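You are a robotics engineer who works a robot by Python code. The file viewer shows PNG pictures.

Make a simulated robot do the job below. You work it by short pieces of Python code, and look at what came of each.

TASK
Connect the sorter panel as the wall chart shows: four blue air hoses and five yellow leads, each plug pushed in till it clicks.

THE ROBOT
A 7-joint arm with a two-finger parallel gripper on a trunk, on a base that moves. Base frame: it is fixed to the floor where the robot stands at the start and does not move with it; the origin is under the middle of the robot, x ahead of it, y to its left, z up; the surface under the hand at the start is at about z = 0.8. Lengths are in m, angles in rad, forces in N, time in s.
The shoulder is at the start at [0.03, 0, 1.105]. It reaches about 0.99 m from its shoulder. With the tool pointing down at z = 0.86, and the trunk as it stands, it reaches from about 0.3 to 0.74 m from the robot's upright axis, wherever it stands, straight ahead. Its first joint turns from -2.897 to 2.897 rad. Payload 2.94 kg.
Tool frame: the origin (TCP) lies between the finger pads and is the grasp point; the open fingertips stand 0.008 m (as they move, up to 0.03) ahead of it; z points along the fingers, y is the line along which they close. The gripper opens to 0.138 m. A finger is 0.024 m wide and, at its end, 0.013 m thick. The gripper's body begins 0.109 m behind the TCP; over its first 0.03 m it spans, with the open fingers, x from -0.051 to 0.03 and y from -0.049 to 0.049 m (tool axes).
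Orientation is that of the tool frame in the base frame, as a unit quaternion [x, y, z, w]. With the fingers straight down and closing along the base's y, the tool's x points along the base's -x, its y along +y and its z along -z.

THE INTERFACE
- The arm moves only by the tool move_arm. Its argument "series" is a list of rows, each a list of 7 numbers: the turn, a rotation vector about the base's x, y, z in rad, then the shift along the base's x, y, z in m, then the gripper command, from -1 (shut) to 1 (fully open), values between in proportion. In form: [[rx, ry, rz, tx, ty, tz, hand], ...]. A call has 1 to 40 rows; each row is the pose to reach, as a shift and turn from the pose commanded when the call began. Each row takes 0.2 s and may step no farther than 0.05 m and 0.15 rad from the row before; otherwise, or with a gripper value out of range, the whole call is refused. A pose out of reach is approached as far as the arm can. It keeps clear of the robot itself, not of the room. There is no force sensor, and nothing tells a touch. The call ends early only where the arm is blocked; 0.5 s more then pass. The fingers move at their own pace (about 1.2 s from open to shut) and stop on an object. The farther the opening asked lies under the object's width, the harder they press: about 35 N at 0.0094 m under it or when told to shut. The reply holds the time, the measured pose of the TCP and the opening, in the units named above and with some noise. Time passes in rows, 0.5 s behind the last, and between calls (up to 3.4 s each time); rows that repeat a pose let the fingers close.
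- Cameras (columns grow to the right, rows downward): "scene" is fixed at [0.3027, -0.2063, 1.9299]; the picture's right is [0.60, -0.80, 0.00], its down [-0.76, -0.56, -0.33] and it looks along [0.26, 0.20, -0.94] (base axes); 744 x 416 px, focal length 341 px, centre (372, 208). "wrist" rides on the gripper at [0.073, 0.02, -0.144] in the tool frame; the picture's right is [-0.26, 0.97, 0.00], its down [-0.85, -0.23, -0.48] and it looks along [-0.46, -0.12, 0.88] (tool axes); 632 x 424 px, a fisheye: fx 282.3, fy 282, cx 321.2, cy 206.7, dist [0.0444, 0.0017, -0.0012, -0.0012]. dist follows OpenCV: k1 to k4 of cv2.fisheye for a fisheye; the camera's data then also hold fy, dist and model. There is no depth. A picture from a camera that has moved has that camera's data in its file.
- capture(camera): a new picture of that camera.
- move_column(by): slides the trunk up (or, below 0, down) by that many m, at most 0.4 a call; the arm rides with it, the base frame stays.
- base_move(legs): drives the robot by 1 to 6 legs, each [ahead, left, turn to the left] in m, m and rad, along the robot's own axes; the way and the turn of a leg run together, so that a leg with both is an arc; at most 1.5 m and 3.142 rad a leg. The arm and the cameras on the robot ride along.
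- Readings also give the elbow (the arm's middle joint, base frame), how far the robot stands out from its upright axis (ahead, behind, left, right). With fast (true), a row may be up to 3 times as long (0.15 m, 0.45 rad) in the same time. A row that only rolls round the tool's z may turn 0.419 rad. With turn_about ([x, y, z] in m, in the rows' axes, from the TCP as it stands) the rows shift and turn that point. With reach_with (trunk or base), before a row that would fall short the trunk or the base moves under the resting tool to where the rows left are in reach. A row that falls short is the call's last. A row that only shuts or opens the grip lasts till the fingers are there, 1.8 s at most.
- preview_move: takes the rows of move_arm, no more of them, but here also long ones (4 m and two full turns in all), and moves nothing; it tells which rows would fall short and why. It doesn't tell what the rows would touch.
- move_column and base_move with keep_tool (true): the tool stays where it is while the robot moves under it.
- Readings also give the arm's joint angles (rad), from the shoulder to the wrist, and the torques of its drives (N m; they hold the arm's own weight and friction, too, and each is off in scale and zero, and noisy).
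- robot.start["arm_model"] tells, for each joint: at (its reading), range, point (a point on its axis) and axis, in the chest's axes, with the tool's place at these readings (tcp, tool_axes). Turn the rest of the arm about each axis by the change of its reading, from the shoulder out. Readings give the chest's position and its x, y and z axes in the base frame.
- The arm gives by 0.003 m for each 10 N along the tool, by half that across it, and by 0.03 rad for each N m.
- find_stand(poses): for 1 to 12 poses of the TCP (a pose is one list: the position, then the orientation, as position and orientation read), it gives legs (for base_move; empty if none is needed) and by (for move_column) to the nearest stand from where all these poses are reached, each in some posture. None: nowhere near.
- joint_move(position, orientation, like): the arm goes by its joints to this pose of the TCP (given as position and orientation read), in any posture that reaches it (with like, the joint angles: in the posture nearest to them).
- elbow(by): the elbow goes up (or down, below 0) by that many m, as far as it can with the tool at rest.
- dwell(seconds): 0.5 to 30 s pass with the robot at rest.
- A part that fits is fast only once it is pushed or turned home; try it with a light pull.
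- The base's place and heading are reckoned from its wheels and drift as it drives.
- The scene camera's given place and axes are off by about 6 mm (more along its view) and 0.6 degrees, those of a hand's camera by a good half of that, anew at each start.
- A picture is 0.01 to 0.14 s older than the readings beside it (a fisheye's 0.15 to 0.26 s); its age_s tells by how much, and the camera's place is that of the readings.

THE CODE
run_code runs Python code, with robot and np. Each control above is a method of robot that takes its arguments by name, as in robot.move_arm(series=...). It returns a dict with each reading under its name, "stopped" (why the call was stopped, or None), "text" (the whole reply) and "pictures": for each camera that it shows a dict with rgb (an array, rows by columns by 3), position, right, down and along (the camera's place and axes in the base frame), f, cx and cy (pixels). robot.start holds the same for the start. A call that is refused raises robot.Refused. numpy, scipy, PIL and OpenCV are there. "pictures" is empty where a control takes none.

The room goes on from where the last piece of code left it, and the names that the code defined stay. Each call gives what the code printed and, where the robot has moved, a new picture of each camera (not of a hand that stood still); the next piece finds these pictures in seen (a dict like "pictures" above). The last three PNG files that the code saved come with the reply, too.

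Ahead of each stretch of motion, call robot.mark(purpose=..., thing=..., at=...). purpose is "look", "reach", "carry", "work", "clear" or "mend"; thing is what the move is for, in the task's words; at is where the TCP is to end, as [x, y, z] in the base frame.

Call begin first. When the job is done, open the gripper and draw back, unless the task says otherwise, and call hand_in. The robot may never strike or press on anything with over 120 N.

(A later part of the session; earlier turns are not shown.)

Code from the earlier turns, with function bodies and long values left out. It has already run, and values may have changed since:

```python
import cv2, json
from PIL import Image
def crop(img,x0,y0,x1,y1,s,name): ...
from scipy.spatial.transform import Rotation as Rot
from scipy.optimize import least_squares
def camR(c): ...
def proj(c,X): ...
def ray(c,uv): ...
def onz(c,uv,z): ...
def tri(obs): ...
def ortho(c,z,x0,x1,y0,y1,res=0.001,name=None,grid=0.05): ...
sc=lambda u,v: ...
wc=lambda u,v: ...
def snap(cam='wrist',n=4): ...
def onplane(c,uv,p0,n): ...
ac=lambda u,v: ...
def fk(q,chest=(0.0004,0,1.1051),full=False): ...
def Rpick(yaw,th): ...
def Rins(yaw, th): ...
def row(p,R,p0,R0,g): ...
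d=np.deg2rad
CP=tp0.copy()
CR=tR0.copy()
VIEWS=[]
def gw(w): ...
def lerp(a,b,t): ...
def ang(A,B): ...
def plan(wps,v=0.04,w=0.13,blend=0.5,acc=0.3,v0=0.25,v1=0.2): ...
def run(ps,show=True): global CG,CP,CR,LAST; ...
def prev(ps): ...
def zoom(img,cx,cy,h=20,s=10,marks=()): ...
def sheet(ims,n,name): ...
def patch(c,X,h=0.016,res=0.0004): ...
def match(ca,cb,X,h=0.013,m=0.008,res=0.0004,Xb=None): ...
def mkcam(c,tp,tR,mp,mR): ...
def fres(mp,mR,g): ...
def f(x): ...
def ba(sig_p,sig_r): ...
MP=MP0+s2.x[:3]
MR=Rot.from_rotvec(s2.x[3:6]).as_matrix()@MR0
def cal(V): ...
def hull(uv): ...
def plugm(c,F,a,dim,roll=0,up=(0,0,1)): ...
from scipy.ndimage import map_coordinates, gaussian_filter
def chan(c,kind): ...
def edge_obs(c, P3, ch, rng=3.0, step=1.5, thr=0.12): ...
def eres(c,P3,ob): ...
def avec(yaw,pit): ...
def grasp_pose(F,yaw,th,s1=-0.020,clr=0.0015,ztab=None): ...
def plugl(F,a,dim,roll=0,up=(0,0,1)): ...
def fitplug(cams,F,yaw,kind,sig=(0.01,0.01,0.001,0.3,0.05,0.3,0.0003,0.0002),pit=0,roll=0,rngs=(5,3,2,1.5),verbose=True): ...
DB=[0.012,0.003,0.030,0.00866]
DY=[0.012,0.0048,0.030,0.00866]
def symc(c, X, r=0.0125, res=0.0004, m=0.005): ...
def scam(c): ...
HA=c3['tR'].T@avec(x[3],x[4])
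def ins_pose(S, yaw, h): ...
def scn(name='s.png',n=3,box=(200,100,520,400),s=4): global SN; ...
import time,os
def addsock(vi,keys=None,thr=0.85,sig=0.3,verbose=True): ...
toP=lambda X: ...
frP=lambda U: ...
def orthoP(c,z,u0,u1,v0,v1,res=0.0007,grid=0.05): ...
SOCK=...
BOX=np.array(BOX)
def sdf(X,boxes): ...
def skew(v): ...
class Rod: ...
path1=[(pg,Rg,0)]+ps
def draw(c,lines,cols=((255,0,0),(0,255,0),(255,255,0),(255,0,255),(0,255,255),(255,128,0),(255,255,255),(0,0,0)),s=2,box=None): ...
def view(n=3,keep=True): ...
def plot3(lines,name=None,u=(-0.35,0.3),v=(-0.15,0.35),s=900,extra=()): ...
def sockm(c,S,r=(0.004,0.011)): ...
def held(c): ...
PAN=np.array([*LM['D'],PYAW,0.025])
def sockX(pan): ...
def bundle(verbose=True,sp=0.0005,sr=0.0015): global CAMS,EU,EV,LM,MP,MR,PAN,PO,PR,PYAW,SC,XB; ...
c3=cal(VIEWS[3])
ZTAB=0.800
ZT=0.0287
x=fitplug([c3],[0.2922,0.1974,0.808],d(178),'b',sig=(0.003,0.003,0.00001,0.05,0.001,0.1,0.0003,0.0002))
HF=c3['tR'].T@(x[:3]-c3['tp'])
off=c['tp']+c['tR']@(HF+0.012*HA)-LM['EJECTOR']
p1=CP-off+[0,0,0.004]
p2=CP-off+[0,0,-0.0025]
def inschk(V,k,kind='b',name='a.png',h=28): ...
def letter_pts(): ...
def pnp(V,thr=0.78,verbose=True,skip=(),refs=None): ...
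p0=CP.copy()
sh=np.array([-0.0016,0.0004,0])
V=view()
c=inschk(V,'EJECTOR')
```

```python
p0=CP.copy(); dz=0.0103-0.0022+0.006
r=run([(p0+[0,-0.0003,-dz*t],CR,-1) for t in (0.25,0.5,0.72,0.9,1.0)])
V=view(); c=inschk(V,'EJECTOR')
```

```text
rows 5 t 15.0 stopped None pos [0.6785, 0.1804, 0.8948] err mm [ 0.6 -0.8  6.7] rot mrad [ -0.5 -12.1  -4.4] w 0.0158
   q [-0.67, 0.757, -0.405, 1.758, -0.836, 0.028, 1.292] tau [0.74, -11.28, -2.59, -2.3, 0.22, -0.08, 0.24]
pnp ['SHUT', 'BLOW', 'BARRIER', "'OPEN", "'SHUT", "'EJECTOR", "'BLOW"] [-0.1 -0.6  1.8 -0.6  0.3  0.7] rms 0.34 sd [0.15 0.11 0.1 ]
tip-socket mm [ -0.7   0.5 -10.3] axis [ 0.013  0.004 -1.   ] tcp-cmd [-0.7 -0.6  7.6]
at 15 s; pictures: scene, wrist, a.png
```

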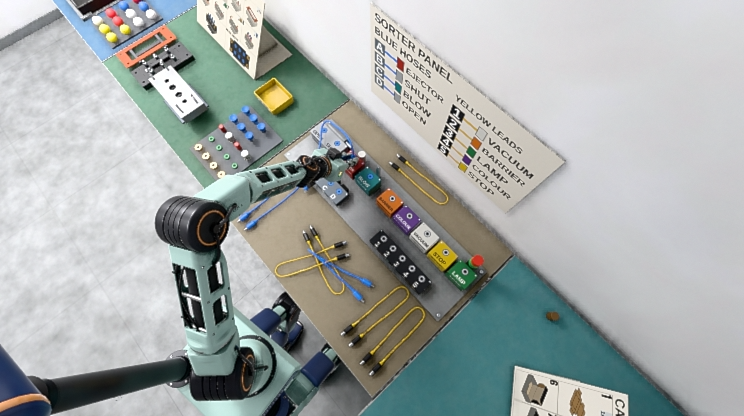

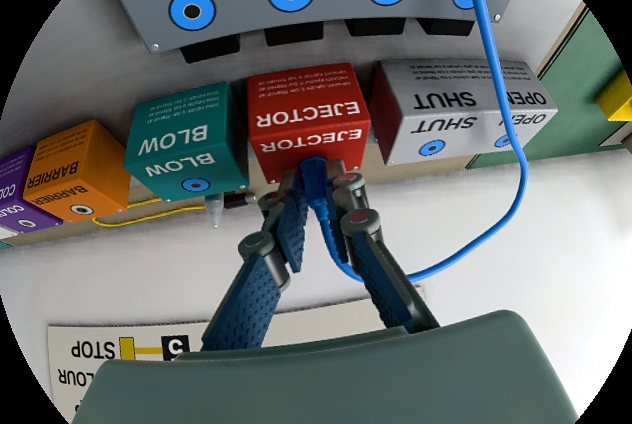

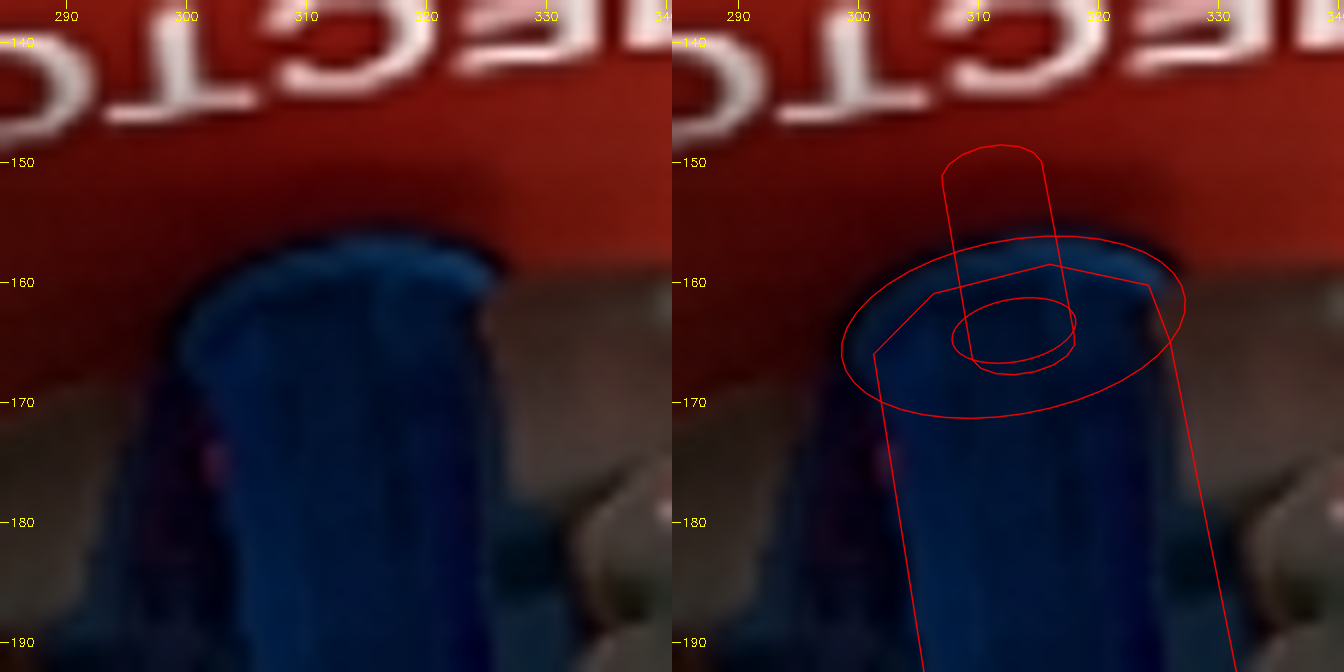

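```python
cprev=c; p0=CP.copy()
r=run([(p0+[0,0,-0.003],CR,-1),(p0+[0,0,-0.006],CR,-1)])
V=view(); c=inschk(V,'EJECTOR')
def enh(im,g=0.55): return (255*(im/255.)**g).astype(np.uint8)
sheet([zoom(enh(VIEWS[i]['rgb']),315,185,h=40,s=6) for i in (-3,-2,-1)],3,'b.png')
```

```text
rows 2 t 15.6 stopped None pos [0.6783, 0.1804, 0.8946] err mm [ 0.4 -0.8 12.5] rot mrad [  0.7 -20.3  -1.9] w 0.0158
   q [-0.689, 0.768, -0.429, 1.759, -0.827, 0.012, 1.299] tau [1.12, -5.91, -1.27, 1.15, 0.21, 0.24, 0.3]
pnp ['SHUT', 'BLOW', 'BARRIER', 'COLOUR', "'OPEN", "'SHUT", "'EJECTOR", "'BLOW", "'BARRIER"] [-0.6 -0.   1.3 -0.5  1.3  0.3] rms 0.43 sd [0.13 0.09 0.08]
tip-socket mm [ -0.6   0.5 -11.5] axis [ 0.019  0.003 -1.   ] tcp-cmd [-0.9 -0.6 12.2]
at 16 s; pictures: scene, wrist, a.png, b.png
```

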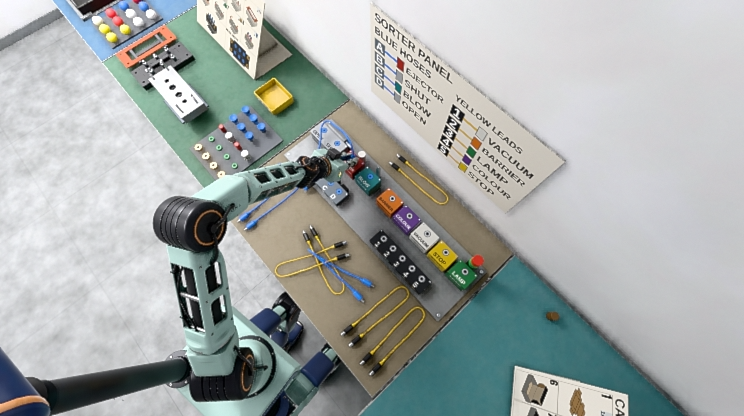

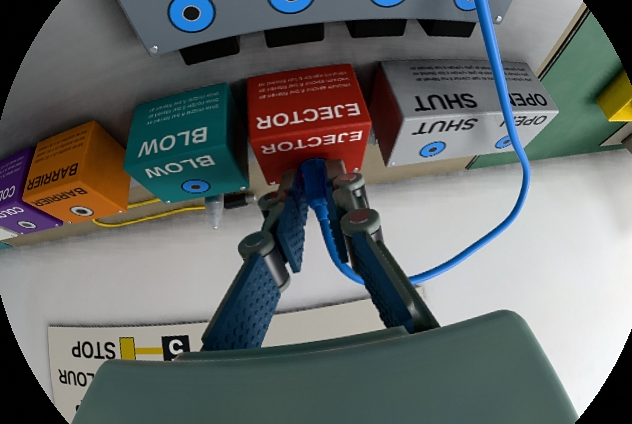

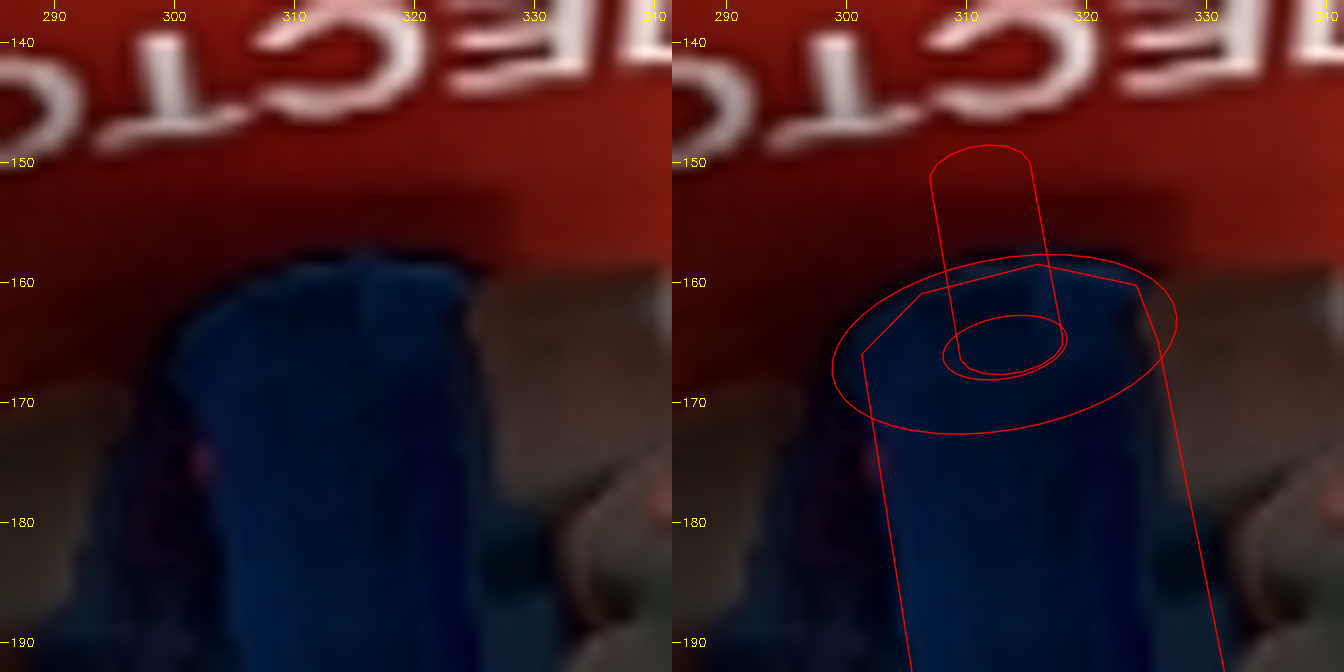

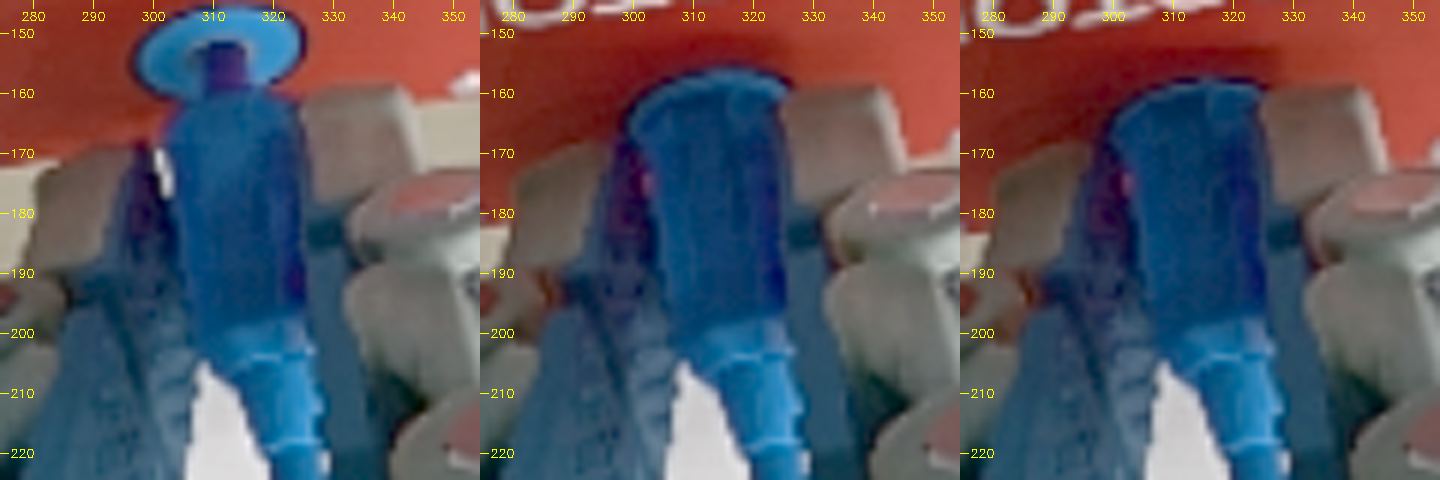

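```python
p0=CP.copy()
r=run([(p0+[0,0,z],CR,-1) for z in (0.006,0.012,0.016)])
V=view(); c=inschk(V,'EJECTOR')
```

```text
rows 3 t 16.4 stopped None pos [0.679, 0.1805, 0.8951] err mm [ 1.1 -0.7 -3. ] rot mrad [-1.9  0.5 -0.7] w 0.0158
   q [-0.641, 0.744, -0.365, 1.752, -0.836, 0.052, 1.272] tau [0.8, -20.82, -4.58, -6.58, -0.12, -0.23, 0.19]
pnp ['SHUT', 'BLOW', 'BARRIER', 'COLOUR', "'OPEN", "'SHUT", "'EJECTOR", "'BLOW", "'BARRIER"] [-0.1 -0.7 -0.5 -1.1 -0.5 -1.1] rms 0.28 sd [0.11 0.09 0.07]
tip-socket mm [ -0.8   0.5 -11.5] axis [ 0.002  0.002 -1.   ] tcp-cmd [-0.2 -0.5 -3.5]
at 16 s; pictures: scene, wrist, a.png
```

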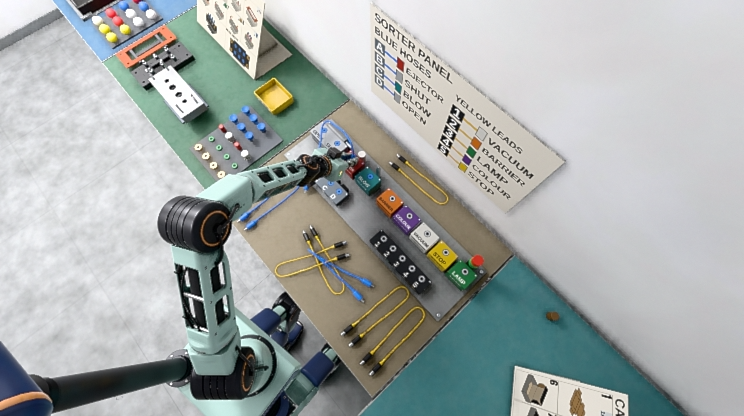

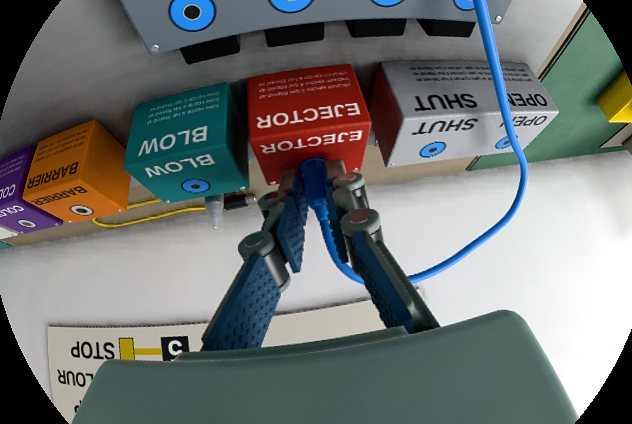

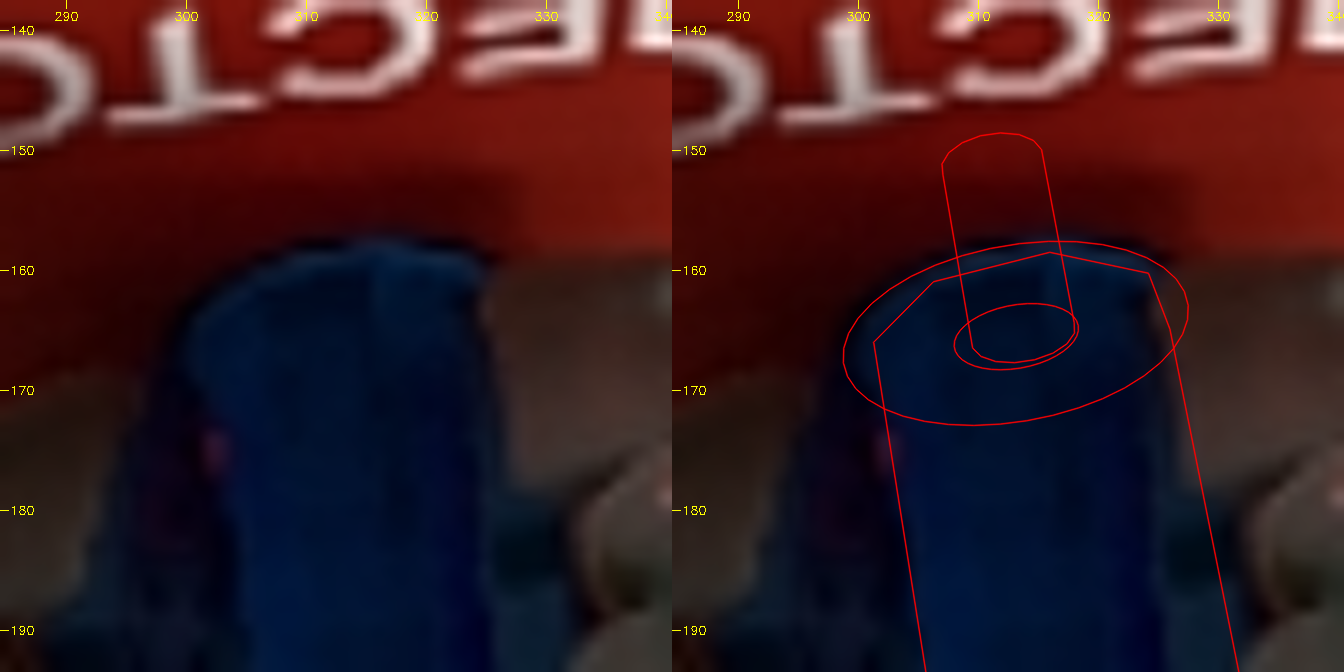

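```python
c10=c; F,a=held(c); HF_ref=HF+c['tR'].T@(LM['EJECTOR']-F); print('true HF',HF_ref)
REFIMG={'b':(VIEWS[3]['rgb'],VIEWS[5]['rgb'],HF_ref.copy(),HA.copy())}
DONE=['EJECTOR']
scn(box=(270,105,390,215),s=9)
a_,Ra=ins_pose(LM['EJECTOR'],0,0.06); b_,_=ins_pose(LM['EJECTOR'],0,0)
Ls=[];RD={}
for EI,mu in ((0.5e-3,0.1),(0.65e-3,0.15),(0.8e-3,0.2),(1.0e-3,0.2)):
    rd=Rod(1,EI=EI,mu=0.05).drive(path1,HF,HA,settle=40); rd.mu=mu
    rd.drive([path1[-1],(a_,Ra,0),(b_,Ra,0)],HF,HA,settle=60); Ls.append(rd.line()); RD[EI]=rd; print(EI,rd.free())
Image.fromarray(draw(c10,Ls)).save('a.png'); Image.fromarray(draw(SN,Ls,s=9,box=(270,105,390,215))).save('b.png')
```

```text
true HF [ 0.0063 -0.0002  0.0396]
0.0005 (array([0.5223, 0.2341, 0.8073]), array([-0.7532, -0.3988, -0.5231]))
0.00065 (array([0.5324, 0.2385, 0.8082]), array([-0.6898, -0.3737, -0.62  ]))
0.0008 (array([0.5333, 0.2427, 0.8079]), array([-0.6868, -0.3553, -0.6341]))
0.001 (array([0.5372, 0.259 , 0.8086]), array([-0.6367, -0.2279, -0.7367]))
at 16 s; pictures: s.png, a.png, b.png
```

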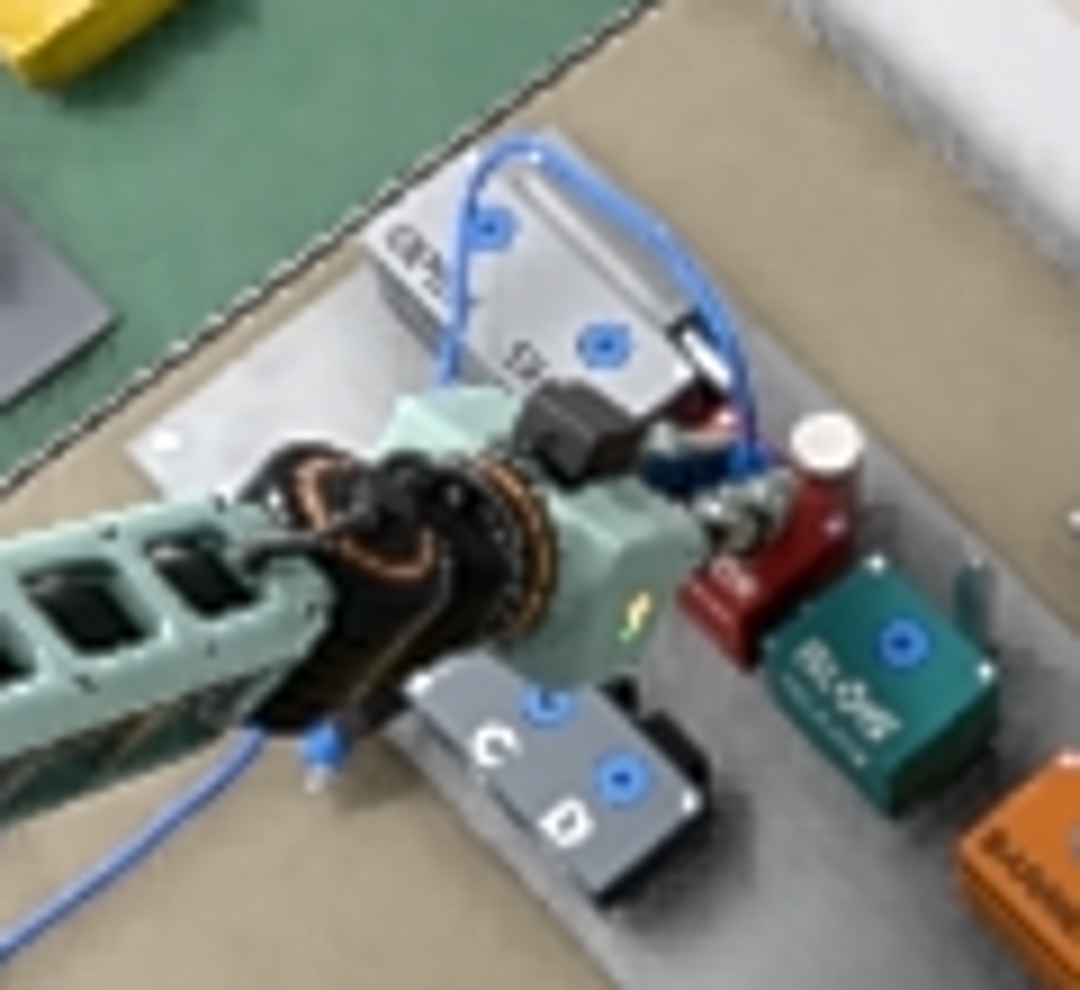

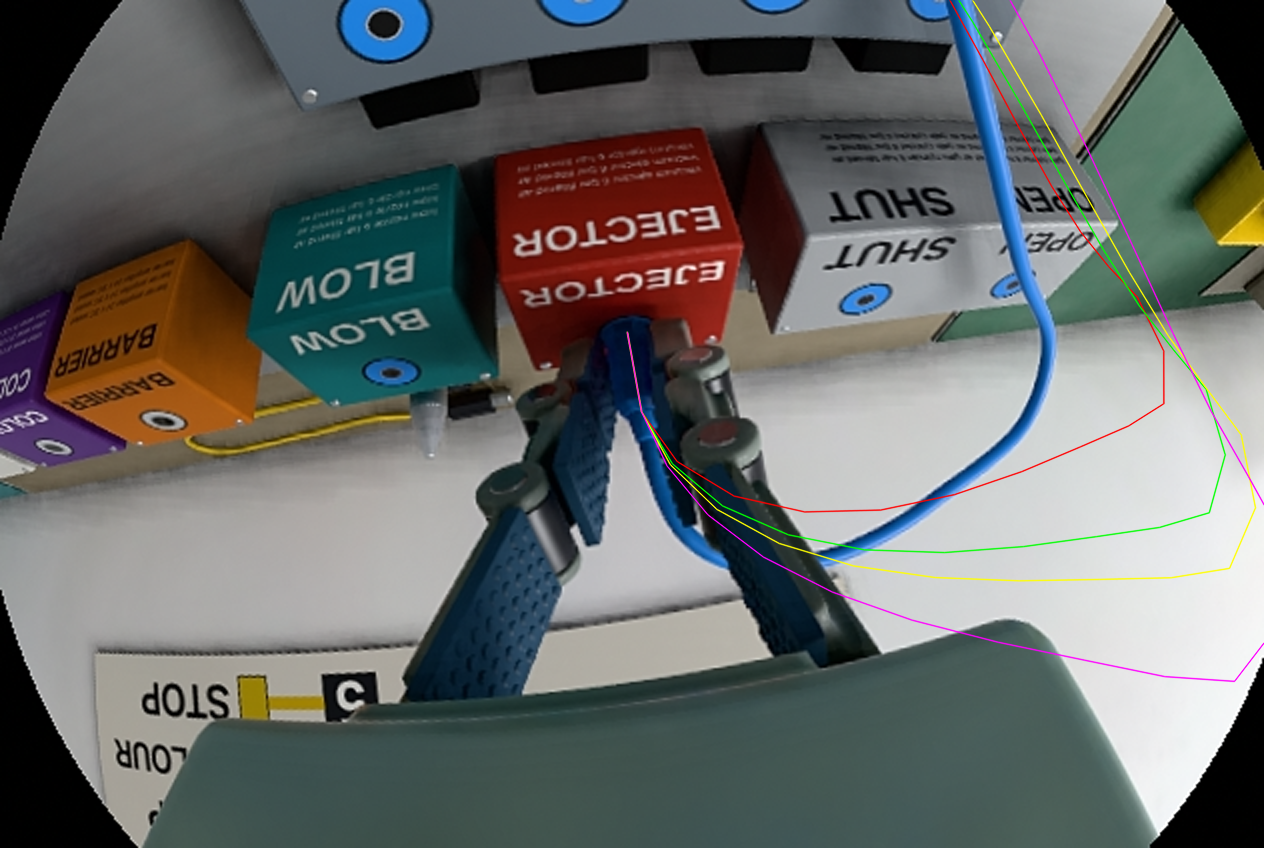

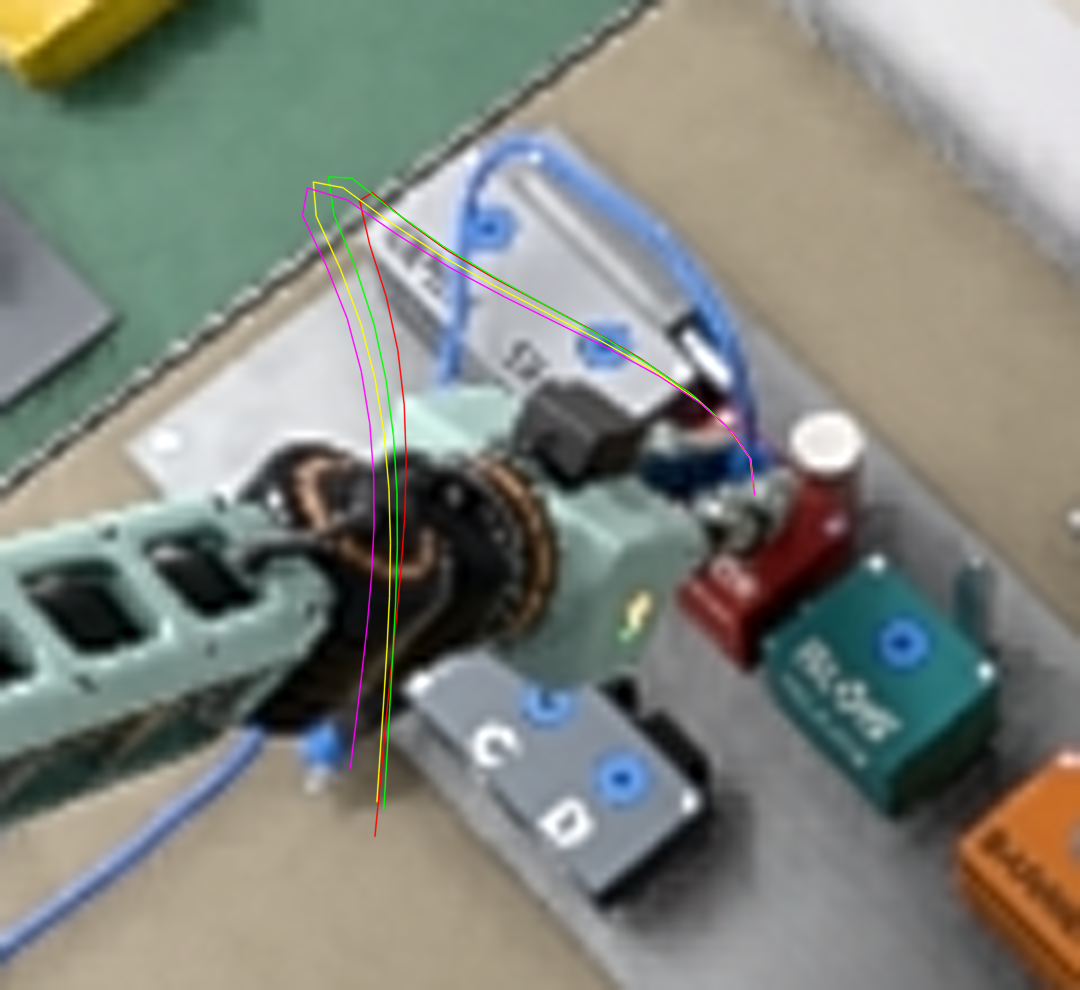

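```python
T=onz(SN,[305,192.3],0.802); print(T)
def Rgr(a,th,n=None):
    a=np.asarray(a,float)/np.linalg.norm(a); n=np.array([0,0,1.]) if n is None else np.asarray(n,float); n=n-a*(n@a); n/=np.linalg.norm(n)
    z=np.cos(th)*a-np.sin(th)*n; x=np.sin(th)*a+np.cos(th)*n
    return np.column_stack([x,np.cross(z,x),z])
def gpose(F,a,th,n=None,s1=-0.020,dn=0.008):
    R=Rgr(a,th,n); a=R@[np.sin(th),0,np.cos(th)]; n=R@[np.cos(th),0,-np.sin(th)]
    C1=np.asarray(F)+s1*a-dn*n
    return C1-ZT*R[:,2]+0.012*R[:,0],R
a2=avec(d(192),d(-35)); F2=T-0.012*a2
pg,Rg=gpose(F2,a2,d(40)); print(pg)
pre=pg-0.06*Rg[:,2]
p0=CP+[0,0,-0.003]; R0=CR.copy(); go=gw(0.034)
robot.mark(purpose='clear',thing='blue air hose plug in EJECTOR',at=(p0-0.05*R0[:,2]).tolist())
run([(p0,R0,gw(0.024)),(p0,R0,go)],show=False)
robot.mark(purpose='reach',thing='other plug of the blue air hose',at=pg.tolist())
ps=plan([(p0-0.09*R0[:,2],R0,go),(pre-0.06*Rg[:,2],lerp((p0,R0,0),(pre,Rg,0),0.85)[1],go),(pre,Rg,go)],v=0.035); print(len(ps),prev(ps))
r=run(ps); V=view(); c=pnp(V,skip=DONE); scn(box=(270,105,390,215),s=9)
u=proj(c,F2); sheet([zoom(c['rgb'],*u,h=50,s=7),zoom(c['rgb'],*u,h=50,s=7,marks=plugm(c,F2,a2,DB))],2,'a.png')
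```

```text
[0.5149 0.2592 0.802 ]
[0.541  0.2647 0.8446]
13 every row is in reach
rows 13 t 20.1 stopped None pos [0.5558, 0.2669, 0.9016] err mm [-0.3 -1.  -1. ] rot mrad [-0.7 -1.7 -1.1] w 0.0333
   q [-0.265, 1.037, 0.394, 0.962, -0.262, 1.445, 0.38] tau [1.07, -22.39, 1.51, -4.95, 0.15, 0.51, 0.19]
pnp ['D', '1', '2', '3', 'BLOW', 'BARRIER', 'COLOUR', "'D", "'BLOW"] [ 1.1 -0.5  2.2  1.6 -5.6  6.5] rms 0.30 sd [0.25 0.18 0.58]
at 20 s; pictures: scene, wrist, s.png, a.png
```

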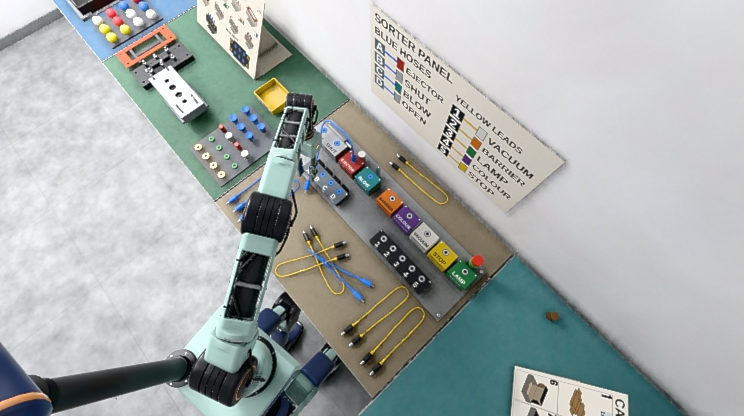

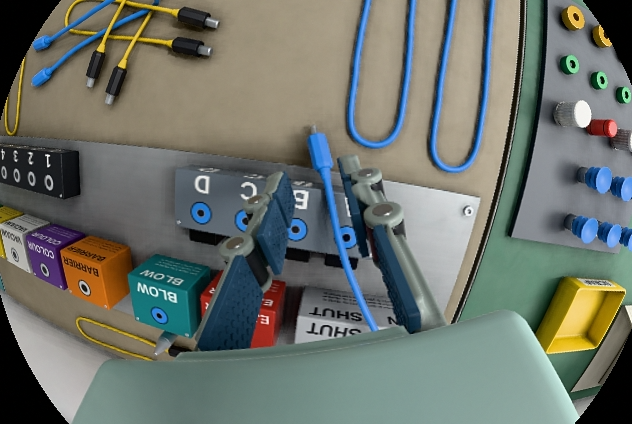

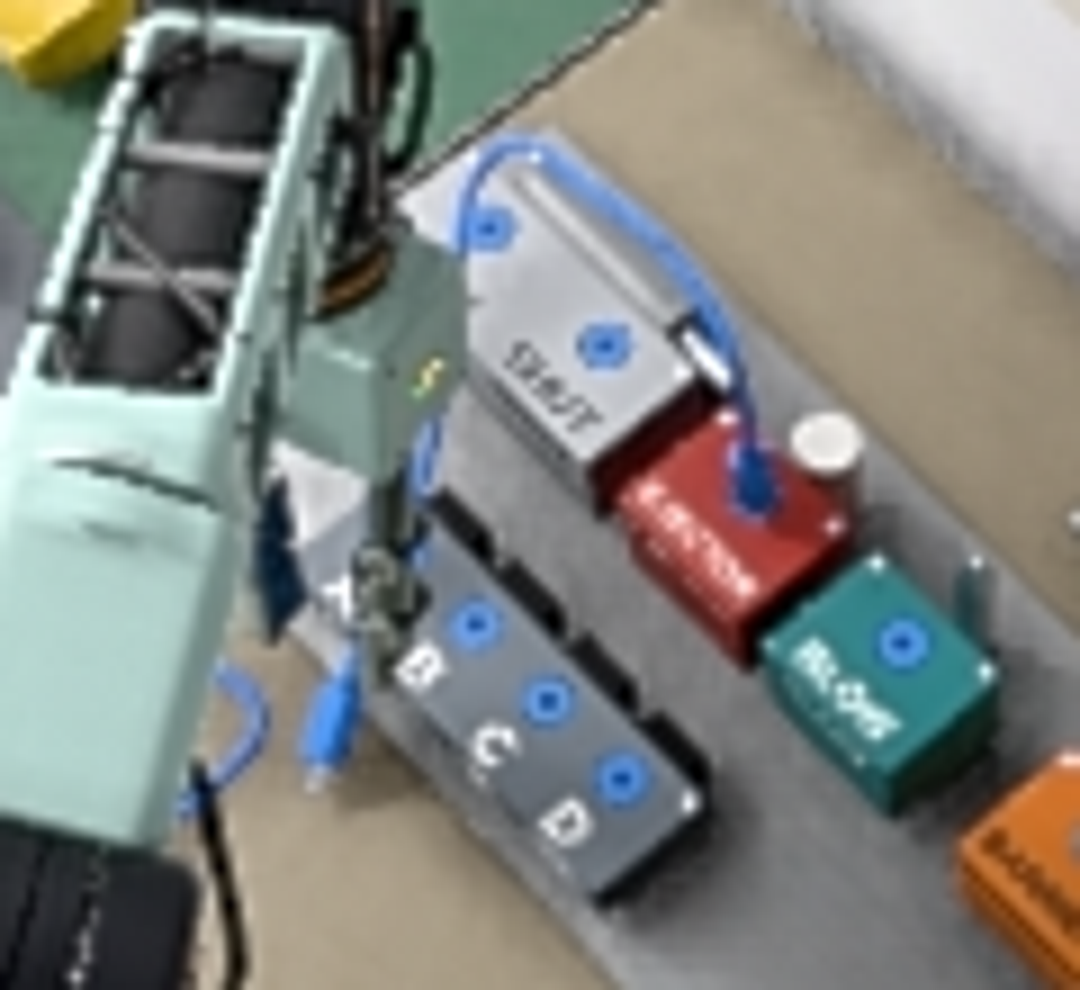

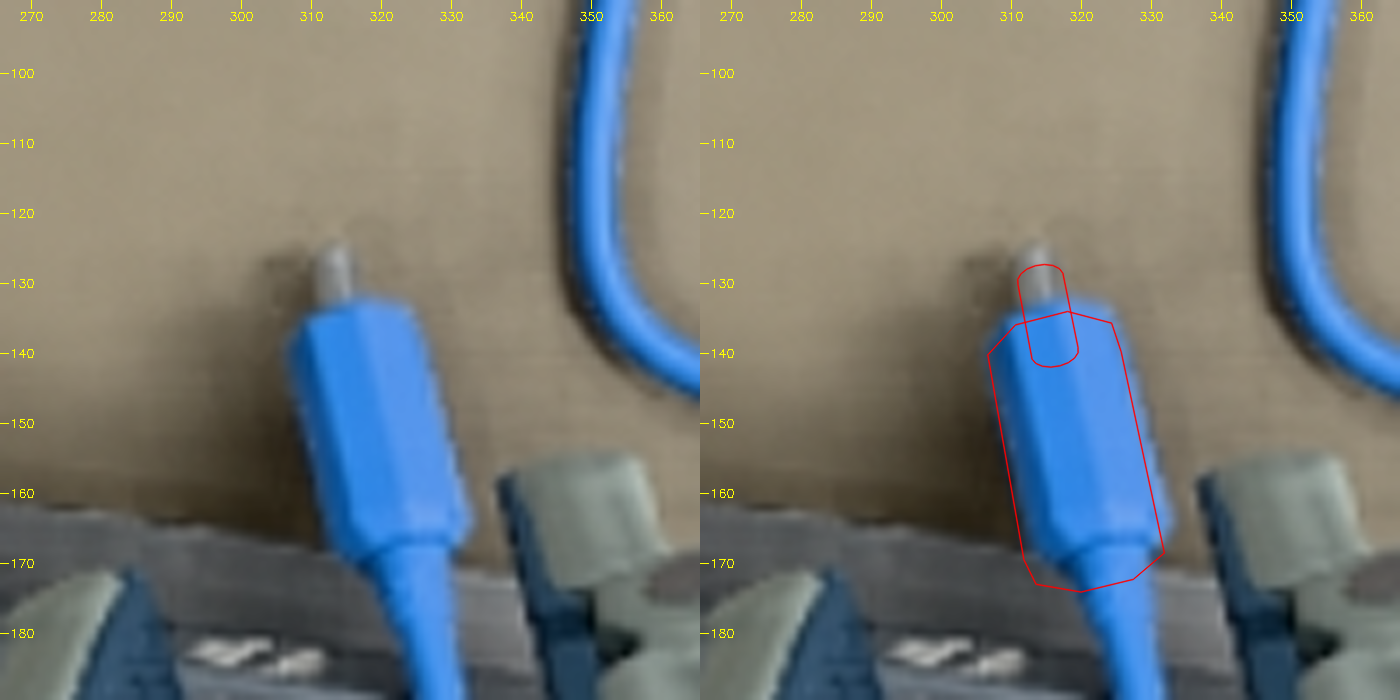

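```python
def plugrings(F,a,kind,roll=0,up=(0,0,1)):
    a=np.asarray(a,float); a=a/np.linalg.norm(a); e1=np.cross(up,a); e1/=np.linalg.norm(e1); e2=np.cross(a,e1); out=[]
    for s,r,n in PROF[kind]:
        t=np.linspace(0,2*np.pi,n+1)+(roll+np.pi/8 if n==8 else 0); out.append(F+a*s+r*(np.cos(t)[:,None]*e1+np.sin(t)[:,None]*e2))
    return out
PROF={'b':[(0.012,0.003,16),(0,0.00866,8),(-0.028,0.00866,8),(-0.030,0.005,16),(-0.042,0.003,16)],'y':[(0.012,0.0048,16),(0,0.00866,8),(-0.028,0.00866,8),(-0.030,0.005,16),(-0.042,0.003,16)]}
def ringm(c,F,a,kind,roll=0,up=(0,0,1)): return [proj(c,r) for r in plugrings(F,a,kind,roll,up)]
ims=[]
c2=CAMS[2]
x1=fitplug([CAMS[0],CAMS[1],c2],[0.2922,0.1974,0.808],d(178),'b',sig=(0.01,0.01,0.0001,0.3,0.001,0.05,0.0005,0.0003))
x2=fitplug([CAMS[0],CAMS[1],c2],[0.297,0.332,0.808],d(169),'b',sig=(0.01,0.01,0.0001,0.3,0.001,0.05,0.0005,0.0003))
x3=fitplug([CAMS[0],c2],[0.398,0.1595,0.806],d(65),'y',sig=(0.01,0.01,0.003,0.3,0.2,0.1,0.0005,0.0003))
for x,k in ((x1,'b'),(x2,'b'),(x3,'y')):
    a=avec(x[3],x[4]); u=proj(c2,x[:3]-0.015*a); ims+=[zoom(enh(c2['rgb'],0.7),*u,h=40,s=7),zoom(enh(c2['rgb'],0.7),*u,h=40,s=7,marks=ringm(c2,x[:3],a,k,x[5]))]
sheet(ims[0::2]+ims[1::2],3,'a.png')
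```

```text
F [0.2928 0.1978 0.808 ] yaw,pit,roll [177.2  -0.   92.7] lb,rb [0.0299 0.0085] n [33, 39, 37] med 0.16
F [0.2973 0.3321 0.808 ] yaw,pit,roll [169.   -0.    4.4] lb,rb [0.0294 0.0083] n [33, 40, 59] med 0.13
F [0.3988 0.16   0.8058] yaw,pit,roll [ 64.8 -11.3   3.1] lb,rb [0.03   0.0087] n [34, 64] med 0.19
at 20 s; pictures: a.png
```

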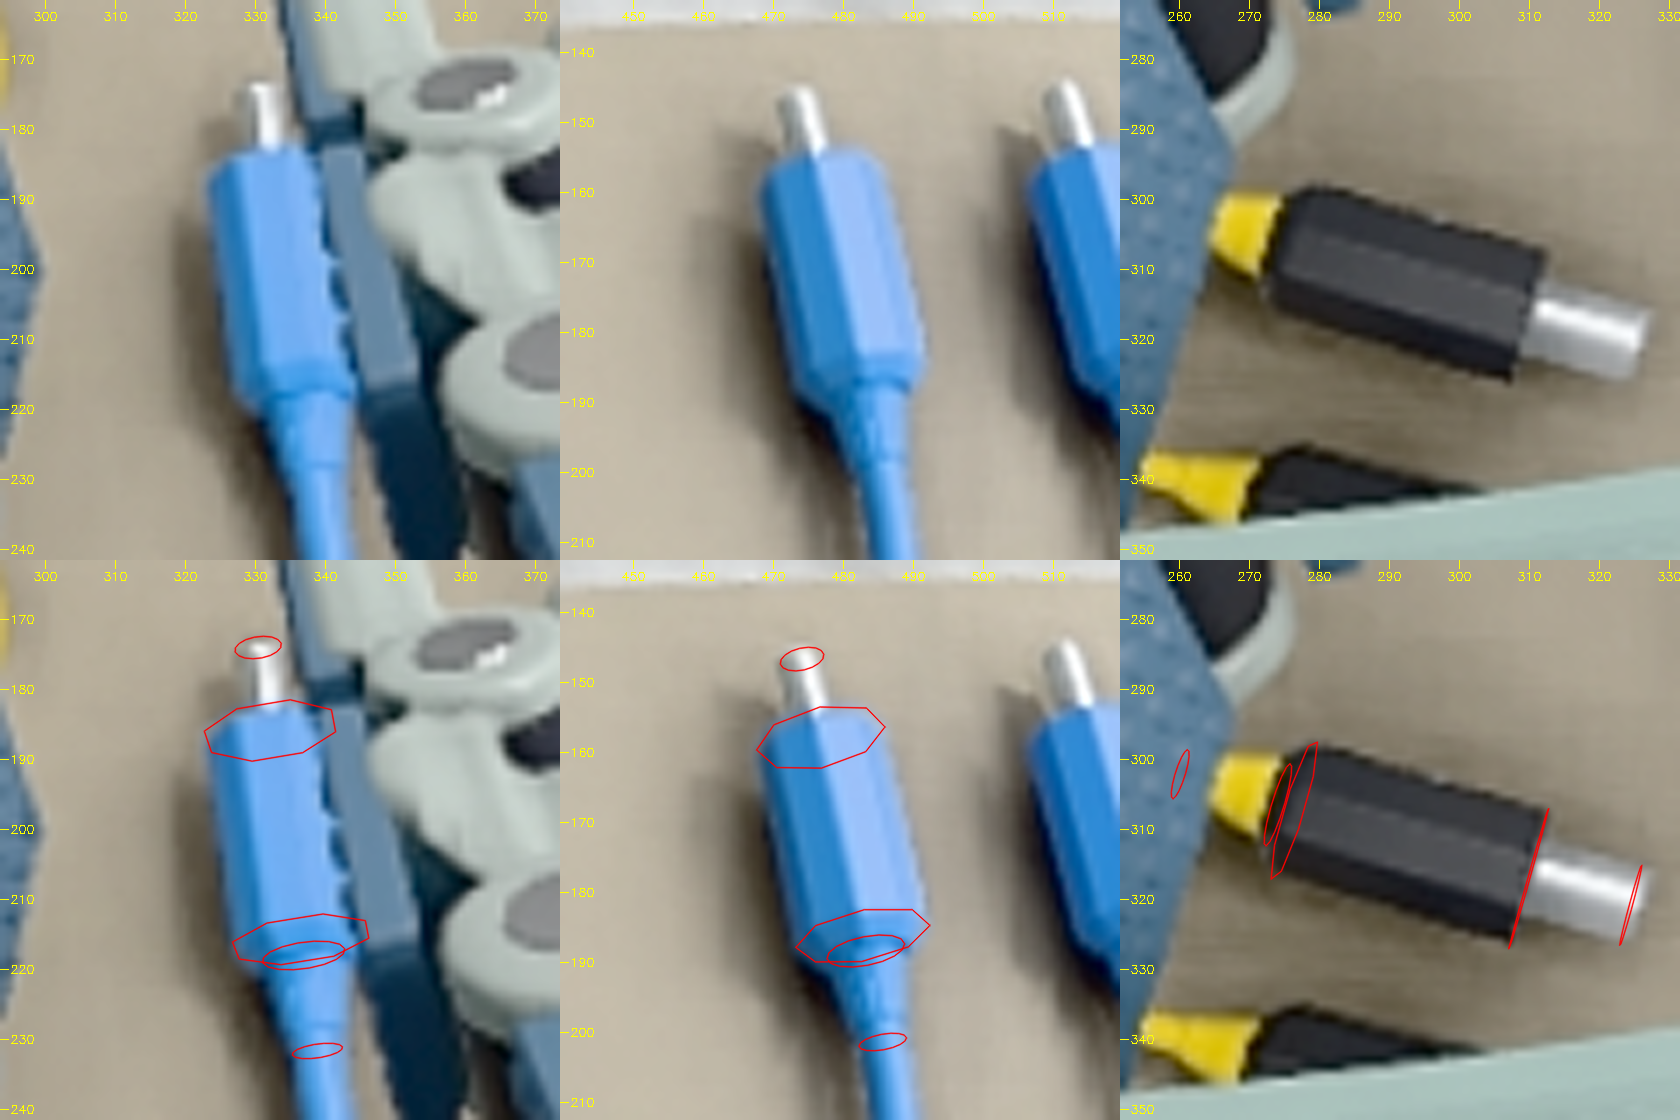

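```python
PROF={'b':[(0.012,0.003,16),(0,0.00866,8),(-0.028,0.00866,8),(-0.031,0.006,8),(-0.040,0.0034,16)],'y':[(0.0125,0.0048,16),(0,0.00866,8),(-0.028,0.00866,8),(-0.031,0.006,8),(-0.040,0.0030,16)]}
def facets(kind):
    lt,rt,_=PROF[kind][0]; rb=PROF[kind][1][1]; rc=PROF[kind][4][1]; t=np.linspace(0,2*np.pi,9)+np.pi/8
    ring=lambda s,r:np.c_[np.full(9,s),r*np.cos(t),r*np.sin(t)]
    t2=np.linspace(0,2*np.pi,17); ring2=lambda s,r:np.c_[np.full(17,s),r*np.cos(t2),r*np.sin(t2)]
    band=lambda A,B:[np.array([A[i],A[i+1],B[i+1],B[i]]) for i in range(len(A)-1)]
    parts=[band(ring2(lt,rt),ring2(0,rt))+[ring2(lt,rt)[::-1]],
           band(ring(0,rb),ring(-0.028,rb))+band(ring(-0.028,rb),ring(-0.031,0.006))+[ring(0,rb)[::-1],ring(-0.031,0.006)],
           band(ring2(-0.031,0.005),ring2(-0.040,rc)),band(ring2(-0.040,rc*0.9),ring2(-0.052,rc*0.9))]
    out=[]
    for pi,fs in enumerate(parts):
        cen=np.vstack(fs).mean(0)*[1,0,0]
        for f in fs:
            n=np.cross(f[1]-f[0],f[2]-f[0]); n/=np.linalg.norm(n); n=n if n@(f.mean(0)-cen)>0 else -n; out.append((pi,f,n))
    return out
FAC={k:facets(k) for k in 'by'}
def pframe(a,roll,up=(0,0,1)):
    e1=np.cross(up,a); e1/=np.linalg.norm(e1); e2=np.cross(a,e1); c_,s_=np.cos(roll),np.sin(roll)
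    return np.column_stack([a,c_*e1+s_*e2,-s_*e1+c_*e2])
def render(c,F,M,kind,box,ss=8,psf=0.6):
    x0,y0,x1,y1=box; lab=np.zeros(((y1-y0)*ss,(x1-x0)*ss),np.uint8); cam=(c['position']-F)@M; fs=FAC[kind]
    allp=proj(c,F+np.vstack([f[1] for f in fs])@M.T); ix=np.r_[0,np.cumsum([len(f[1]) for f in fs])]
    cen=[0.006,-0.015,-0.036,-0.046]; order=sorted(range(len(fs)),key=lambda i:-abs(cen[fs[i][0]]-cam[0]) if not(0>cam[0]>-0.031) else -abs(fs[i][0]-1))
    for i in order:
        pi,f,n=fs[i]
        if n@(cam-f[0])>0: cv2.fillConvexPoly(lab,np.round(((allp[ix[i]:ix[i+1]]-[x0,y0]+.5)*ss-.5)*16).astype(np.int32),i+1,cv2.LINE_8,4)
    H,W=y1-y0,x1-x0; L=lab.reshape(H,ss,W,ss).transpose(0,2,1,3).reshape(H*W,-1).astype(np.int64)
    cov=np.bincount((L+np.arange(H*W)[:,None]*(len(fs)+1)).ravel(),minlength=H*W*(len(fs)+1)).reshape(H,W,-1).astype(np.float32)/ss**2
    return gaussian_filter(cov,(psf,psf,0))
def pfit(cams,F,a,kind,roll=0,prior=None,masks=None,up=(0,0,1),verbose=True,its=7,sig=(0.004,0.004,0.004,0.2,0.2,0.3)):
    # x: shift of F, tilt of the axis (about e1,e2), roll
    F0=np.array(F,float); M0=pframe(np.asarray(a)/np.linalg.norm(a),0,up); x=np.r_[np.zeros(5),roll]; xr=x.copy(); sig=np.array(sig)
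    def pose(x): return F0+x[:3],M0@Rot.from_rotvec([0,x[3],x[4]]).as_matrix()@Rot.from_rotvec([x[5],0,0]).as_matrix()
    for it in range(its):
        Fx,Mx=pose(x); J=[];r=[]
        for ci,c in enumerate(cams):
            uv=proj(c,Fx+np.vstack([f[1] for f in FAC[kind]])@Mx.T); box=(max(0,int(uv[:,0].min())-6),max(0,int(uv[:,1].min())-6),min(c['rgb'].shape[1],int(uv[:,0].max())+7),min(c['rgb'].shape[0],int(uv[:,1].max())+7))
            I=c['rgb'][box[1]:box[3],box[0]:box[2]]; cov=render(c,Fx,Mx,kind,box); al=1-cov[...,0]
            hole=cv2.dilate((al>0.1).astype(np.uint8),np.ones((3,3),np.uint8),iterations=1 if it>2 else 2)
            bg=cv2.inpaint(np.ascontiguousarray(I),hole,2,cv2.INPAINT_TELEA).astype(np.float32); I=I.astype(np.float32)
            cab=cov[...,1:][...,[i for i,f in enumerate(FAC[kind]) if f[0]==3]].sum(-1)
            m=(hole>0)&~cv2.dilate((cab>0.1).astype(np.uint8),np.ones((3,3),np.uint8)).astype(bool)
            if masks is not None and masks[ci] is not None: m&=masks[ci][box[1]:box[3],box[0]:box[2]]
            Wc=np.array([[.3,.59,.11],[-.15,-.1,.25],[.2,-.2,0]],np.float32).T; I=I@Wc; bg=bg@Wc
            A=cov[m][:,1:]; y=I[m]-cov[m][:,:1]*bg[m]; part=np.array([f[0] for f in FAC[kind]]); same=(part[:,None]==part[None,:]); Dm=np.eye(len(part))-same/same.sum(1)
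            reg=0.15*Dm.T@Dm+1e-4*np.eye(len(part)); w=np.ones(len(y))
            for _ in range(3):
                col=np.linalg.solve((A.T*w)@A+reg,(A.T*w)@y); e=y-A@col; sg=max(3,1.2*np.median(np.linalg.norm(e,axis=1))); w=1/(1+(e**2).sum(1)/(2*sg)**2)
            f_=lambda cv:cv[m][:,1:]@col+cv[m][:,:1]*bg[m]
            px=np.linalg.norm(Fx-c['position'])/c['f']; hs=np.r_[[0.4*px]*3,[0.4*px/0.02]*2,0.4*px/0.008]; Jc=[]
            for k in range(6):
                dx=np.eye(6)[k]*hs[k]; D=(f_(render(c,*pose(x+dx),kind,box))-f_(render(c,*pose(x-dx),kind,box)))/(2*hs[k])
                D=D-A@np.linalg.solve((A.T*w)@A+reg,(A.T*w)@D); Jc.append((D*np.sqrt(w)[:,None]).ravel()/(2.5*sg))
            J.append(np.array(Jc).T); r.append((e*np.sqrt(w)[:,None]).ravel()/(2.5*sg))
        J.append(np.diag(1/sig)); r.append((xr-x)/sig)
        if prior:
            g=lambda x:np.atleast_1d(prior(*pose(x))); J.append(np.array([(g(x+1e-5*e)-g(x))/1e-5 for e in np.eye(6)]).T); r.append(-g(x))
        J=np.vstack(J); r=np.concatenate(r); H=J.T@J; x=x+np.linalg.solve(H,J.T@r)*1.2
    Fx,Mx=pose(x); sd=np.sqrt(np.diag(np.linalg.inv(H))); a=Mx[:,0]
    if verbose: print('F',Fx,'tip',Fx+PROF[kind][0][0]*a,'yaw %.1f pit %.1f roll %.1f'%tuple(np.rad2deg([np.arctan2(a[1],a[0]),np.arcsin(a[2]),x[5]])),'sd',(sd[:3]*1e3).round(2),np.rad2deg(sd[3:]).round(1),'res %.1f'%sg)
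    return Fx,a,x[5]
def ontable(kind,z=None,s=0.0004):
    lt,rt,_=PROF[kind][0]; z=ZTAB if z is None else z
    def f(F,M):
        a=M[:,0]; ch=np.sqrt(max(1e-6,1-a[2]**2))
        return (min(F[2]+lt*a[2]-rt*ch,F[2]-0.0082*ch,F[2]-0.028*a[2]-0.0082*ch)-z)/s
    return f
t0=time.time()
pfit([CAMS[0],CAMS[1],CAMS[2]],x2[:3],avec(x2[3],0),'b'); pfit([CAMS[2]],x2[:3],avec(x2[3],0),'b',prior=ontable('b'))
pfit([CAMS[0],CAMS[2]],x3[:3],avec(x3[3],0),'y'); print(time.time()-t0)
x=fitplug([c],F2,d(192),'b',pit=d(-35),sig=(0.01,0.01,0.001,0.3,0.3,0.3,0.0001,0.0001))
pfit([c],x[:3],avec(x[3],x[4]),'b',prior=ontable('b'))
pfit([c,SN],x[:3],avec(x[3],x[4]),'b')
F2,a2,ro=pfit([c,SN],x[:3],avec(x[3],x[4]),'b',prior=ontable('b'))
sheet([zoom(c['rgb'],*proj(c,F2-0.015*a2),h=40,s=8,marks=ringm(c,F2,a2,'b',ro)),zoom(SN['rgb'],*proj(SN,F2-0.015*a2),h=16,s=20,marks=ringm(SN,F2,a2,'b',ro))],2,'a.png')
```

```text
F [0.2975 0.3319 0.8079] tip [0.2857 0.3341 0.808 ] yaw 169.5 pit 0.2 roll -0.2 sd [0.1  0.11 0.19] [0.4 0.2 0.5] res 4.4
F [0.2976 0.332  0.8078] tip [0.2858 0.3342 0.8079] yaw 169.6 pit 0.1 roll -0.8 sd [0.13 0.17 0.28] [0.4 0.3 0.5] res 4.3
F [0.3989 0.1609 0.8068] tip [0.4041 0.1721 0.805 ] yaw 65.0 pit -8.1 roll -2.9 sd [0.07 0.16 0.41] [0.8 0.2 0.8] res 5.3
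4.622953414916992
F [0.5231 0.2613 0.8088] yaw,pit,roll [195.  -39.2  -4.2] lb,rb [0.03   0.0086] n [59] med 0.04
F [0.5225 0.2612 0.8086] tip [0.5123 0.2587 0.8028] yaw -166.3 pit -28.9 roll -7.0 sd [0.12 0.1  0.38] [0.7 0.2 0.6] res 3.6
F [0.5227 0.2616 0.8125] tip [0.5127 0.2591 0.8064] yaw -166.2 pit -30.7 roll -6.8 sd [0.13 0.11 0.64] [0.7 0.2 0.6] res 6.1
F [0.5227 0.2612 0.809 ] tip [0.5125 0.2587 0.803 ] yaw -166.2 pit -29.7 roll -6.9 sd [0.13 0.09 0.36] [0.7 0.2 0.5] res 9.5
at 20 s; pictures: a.png
```

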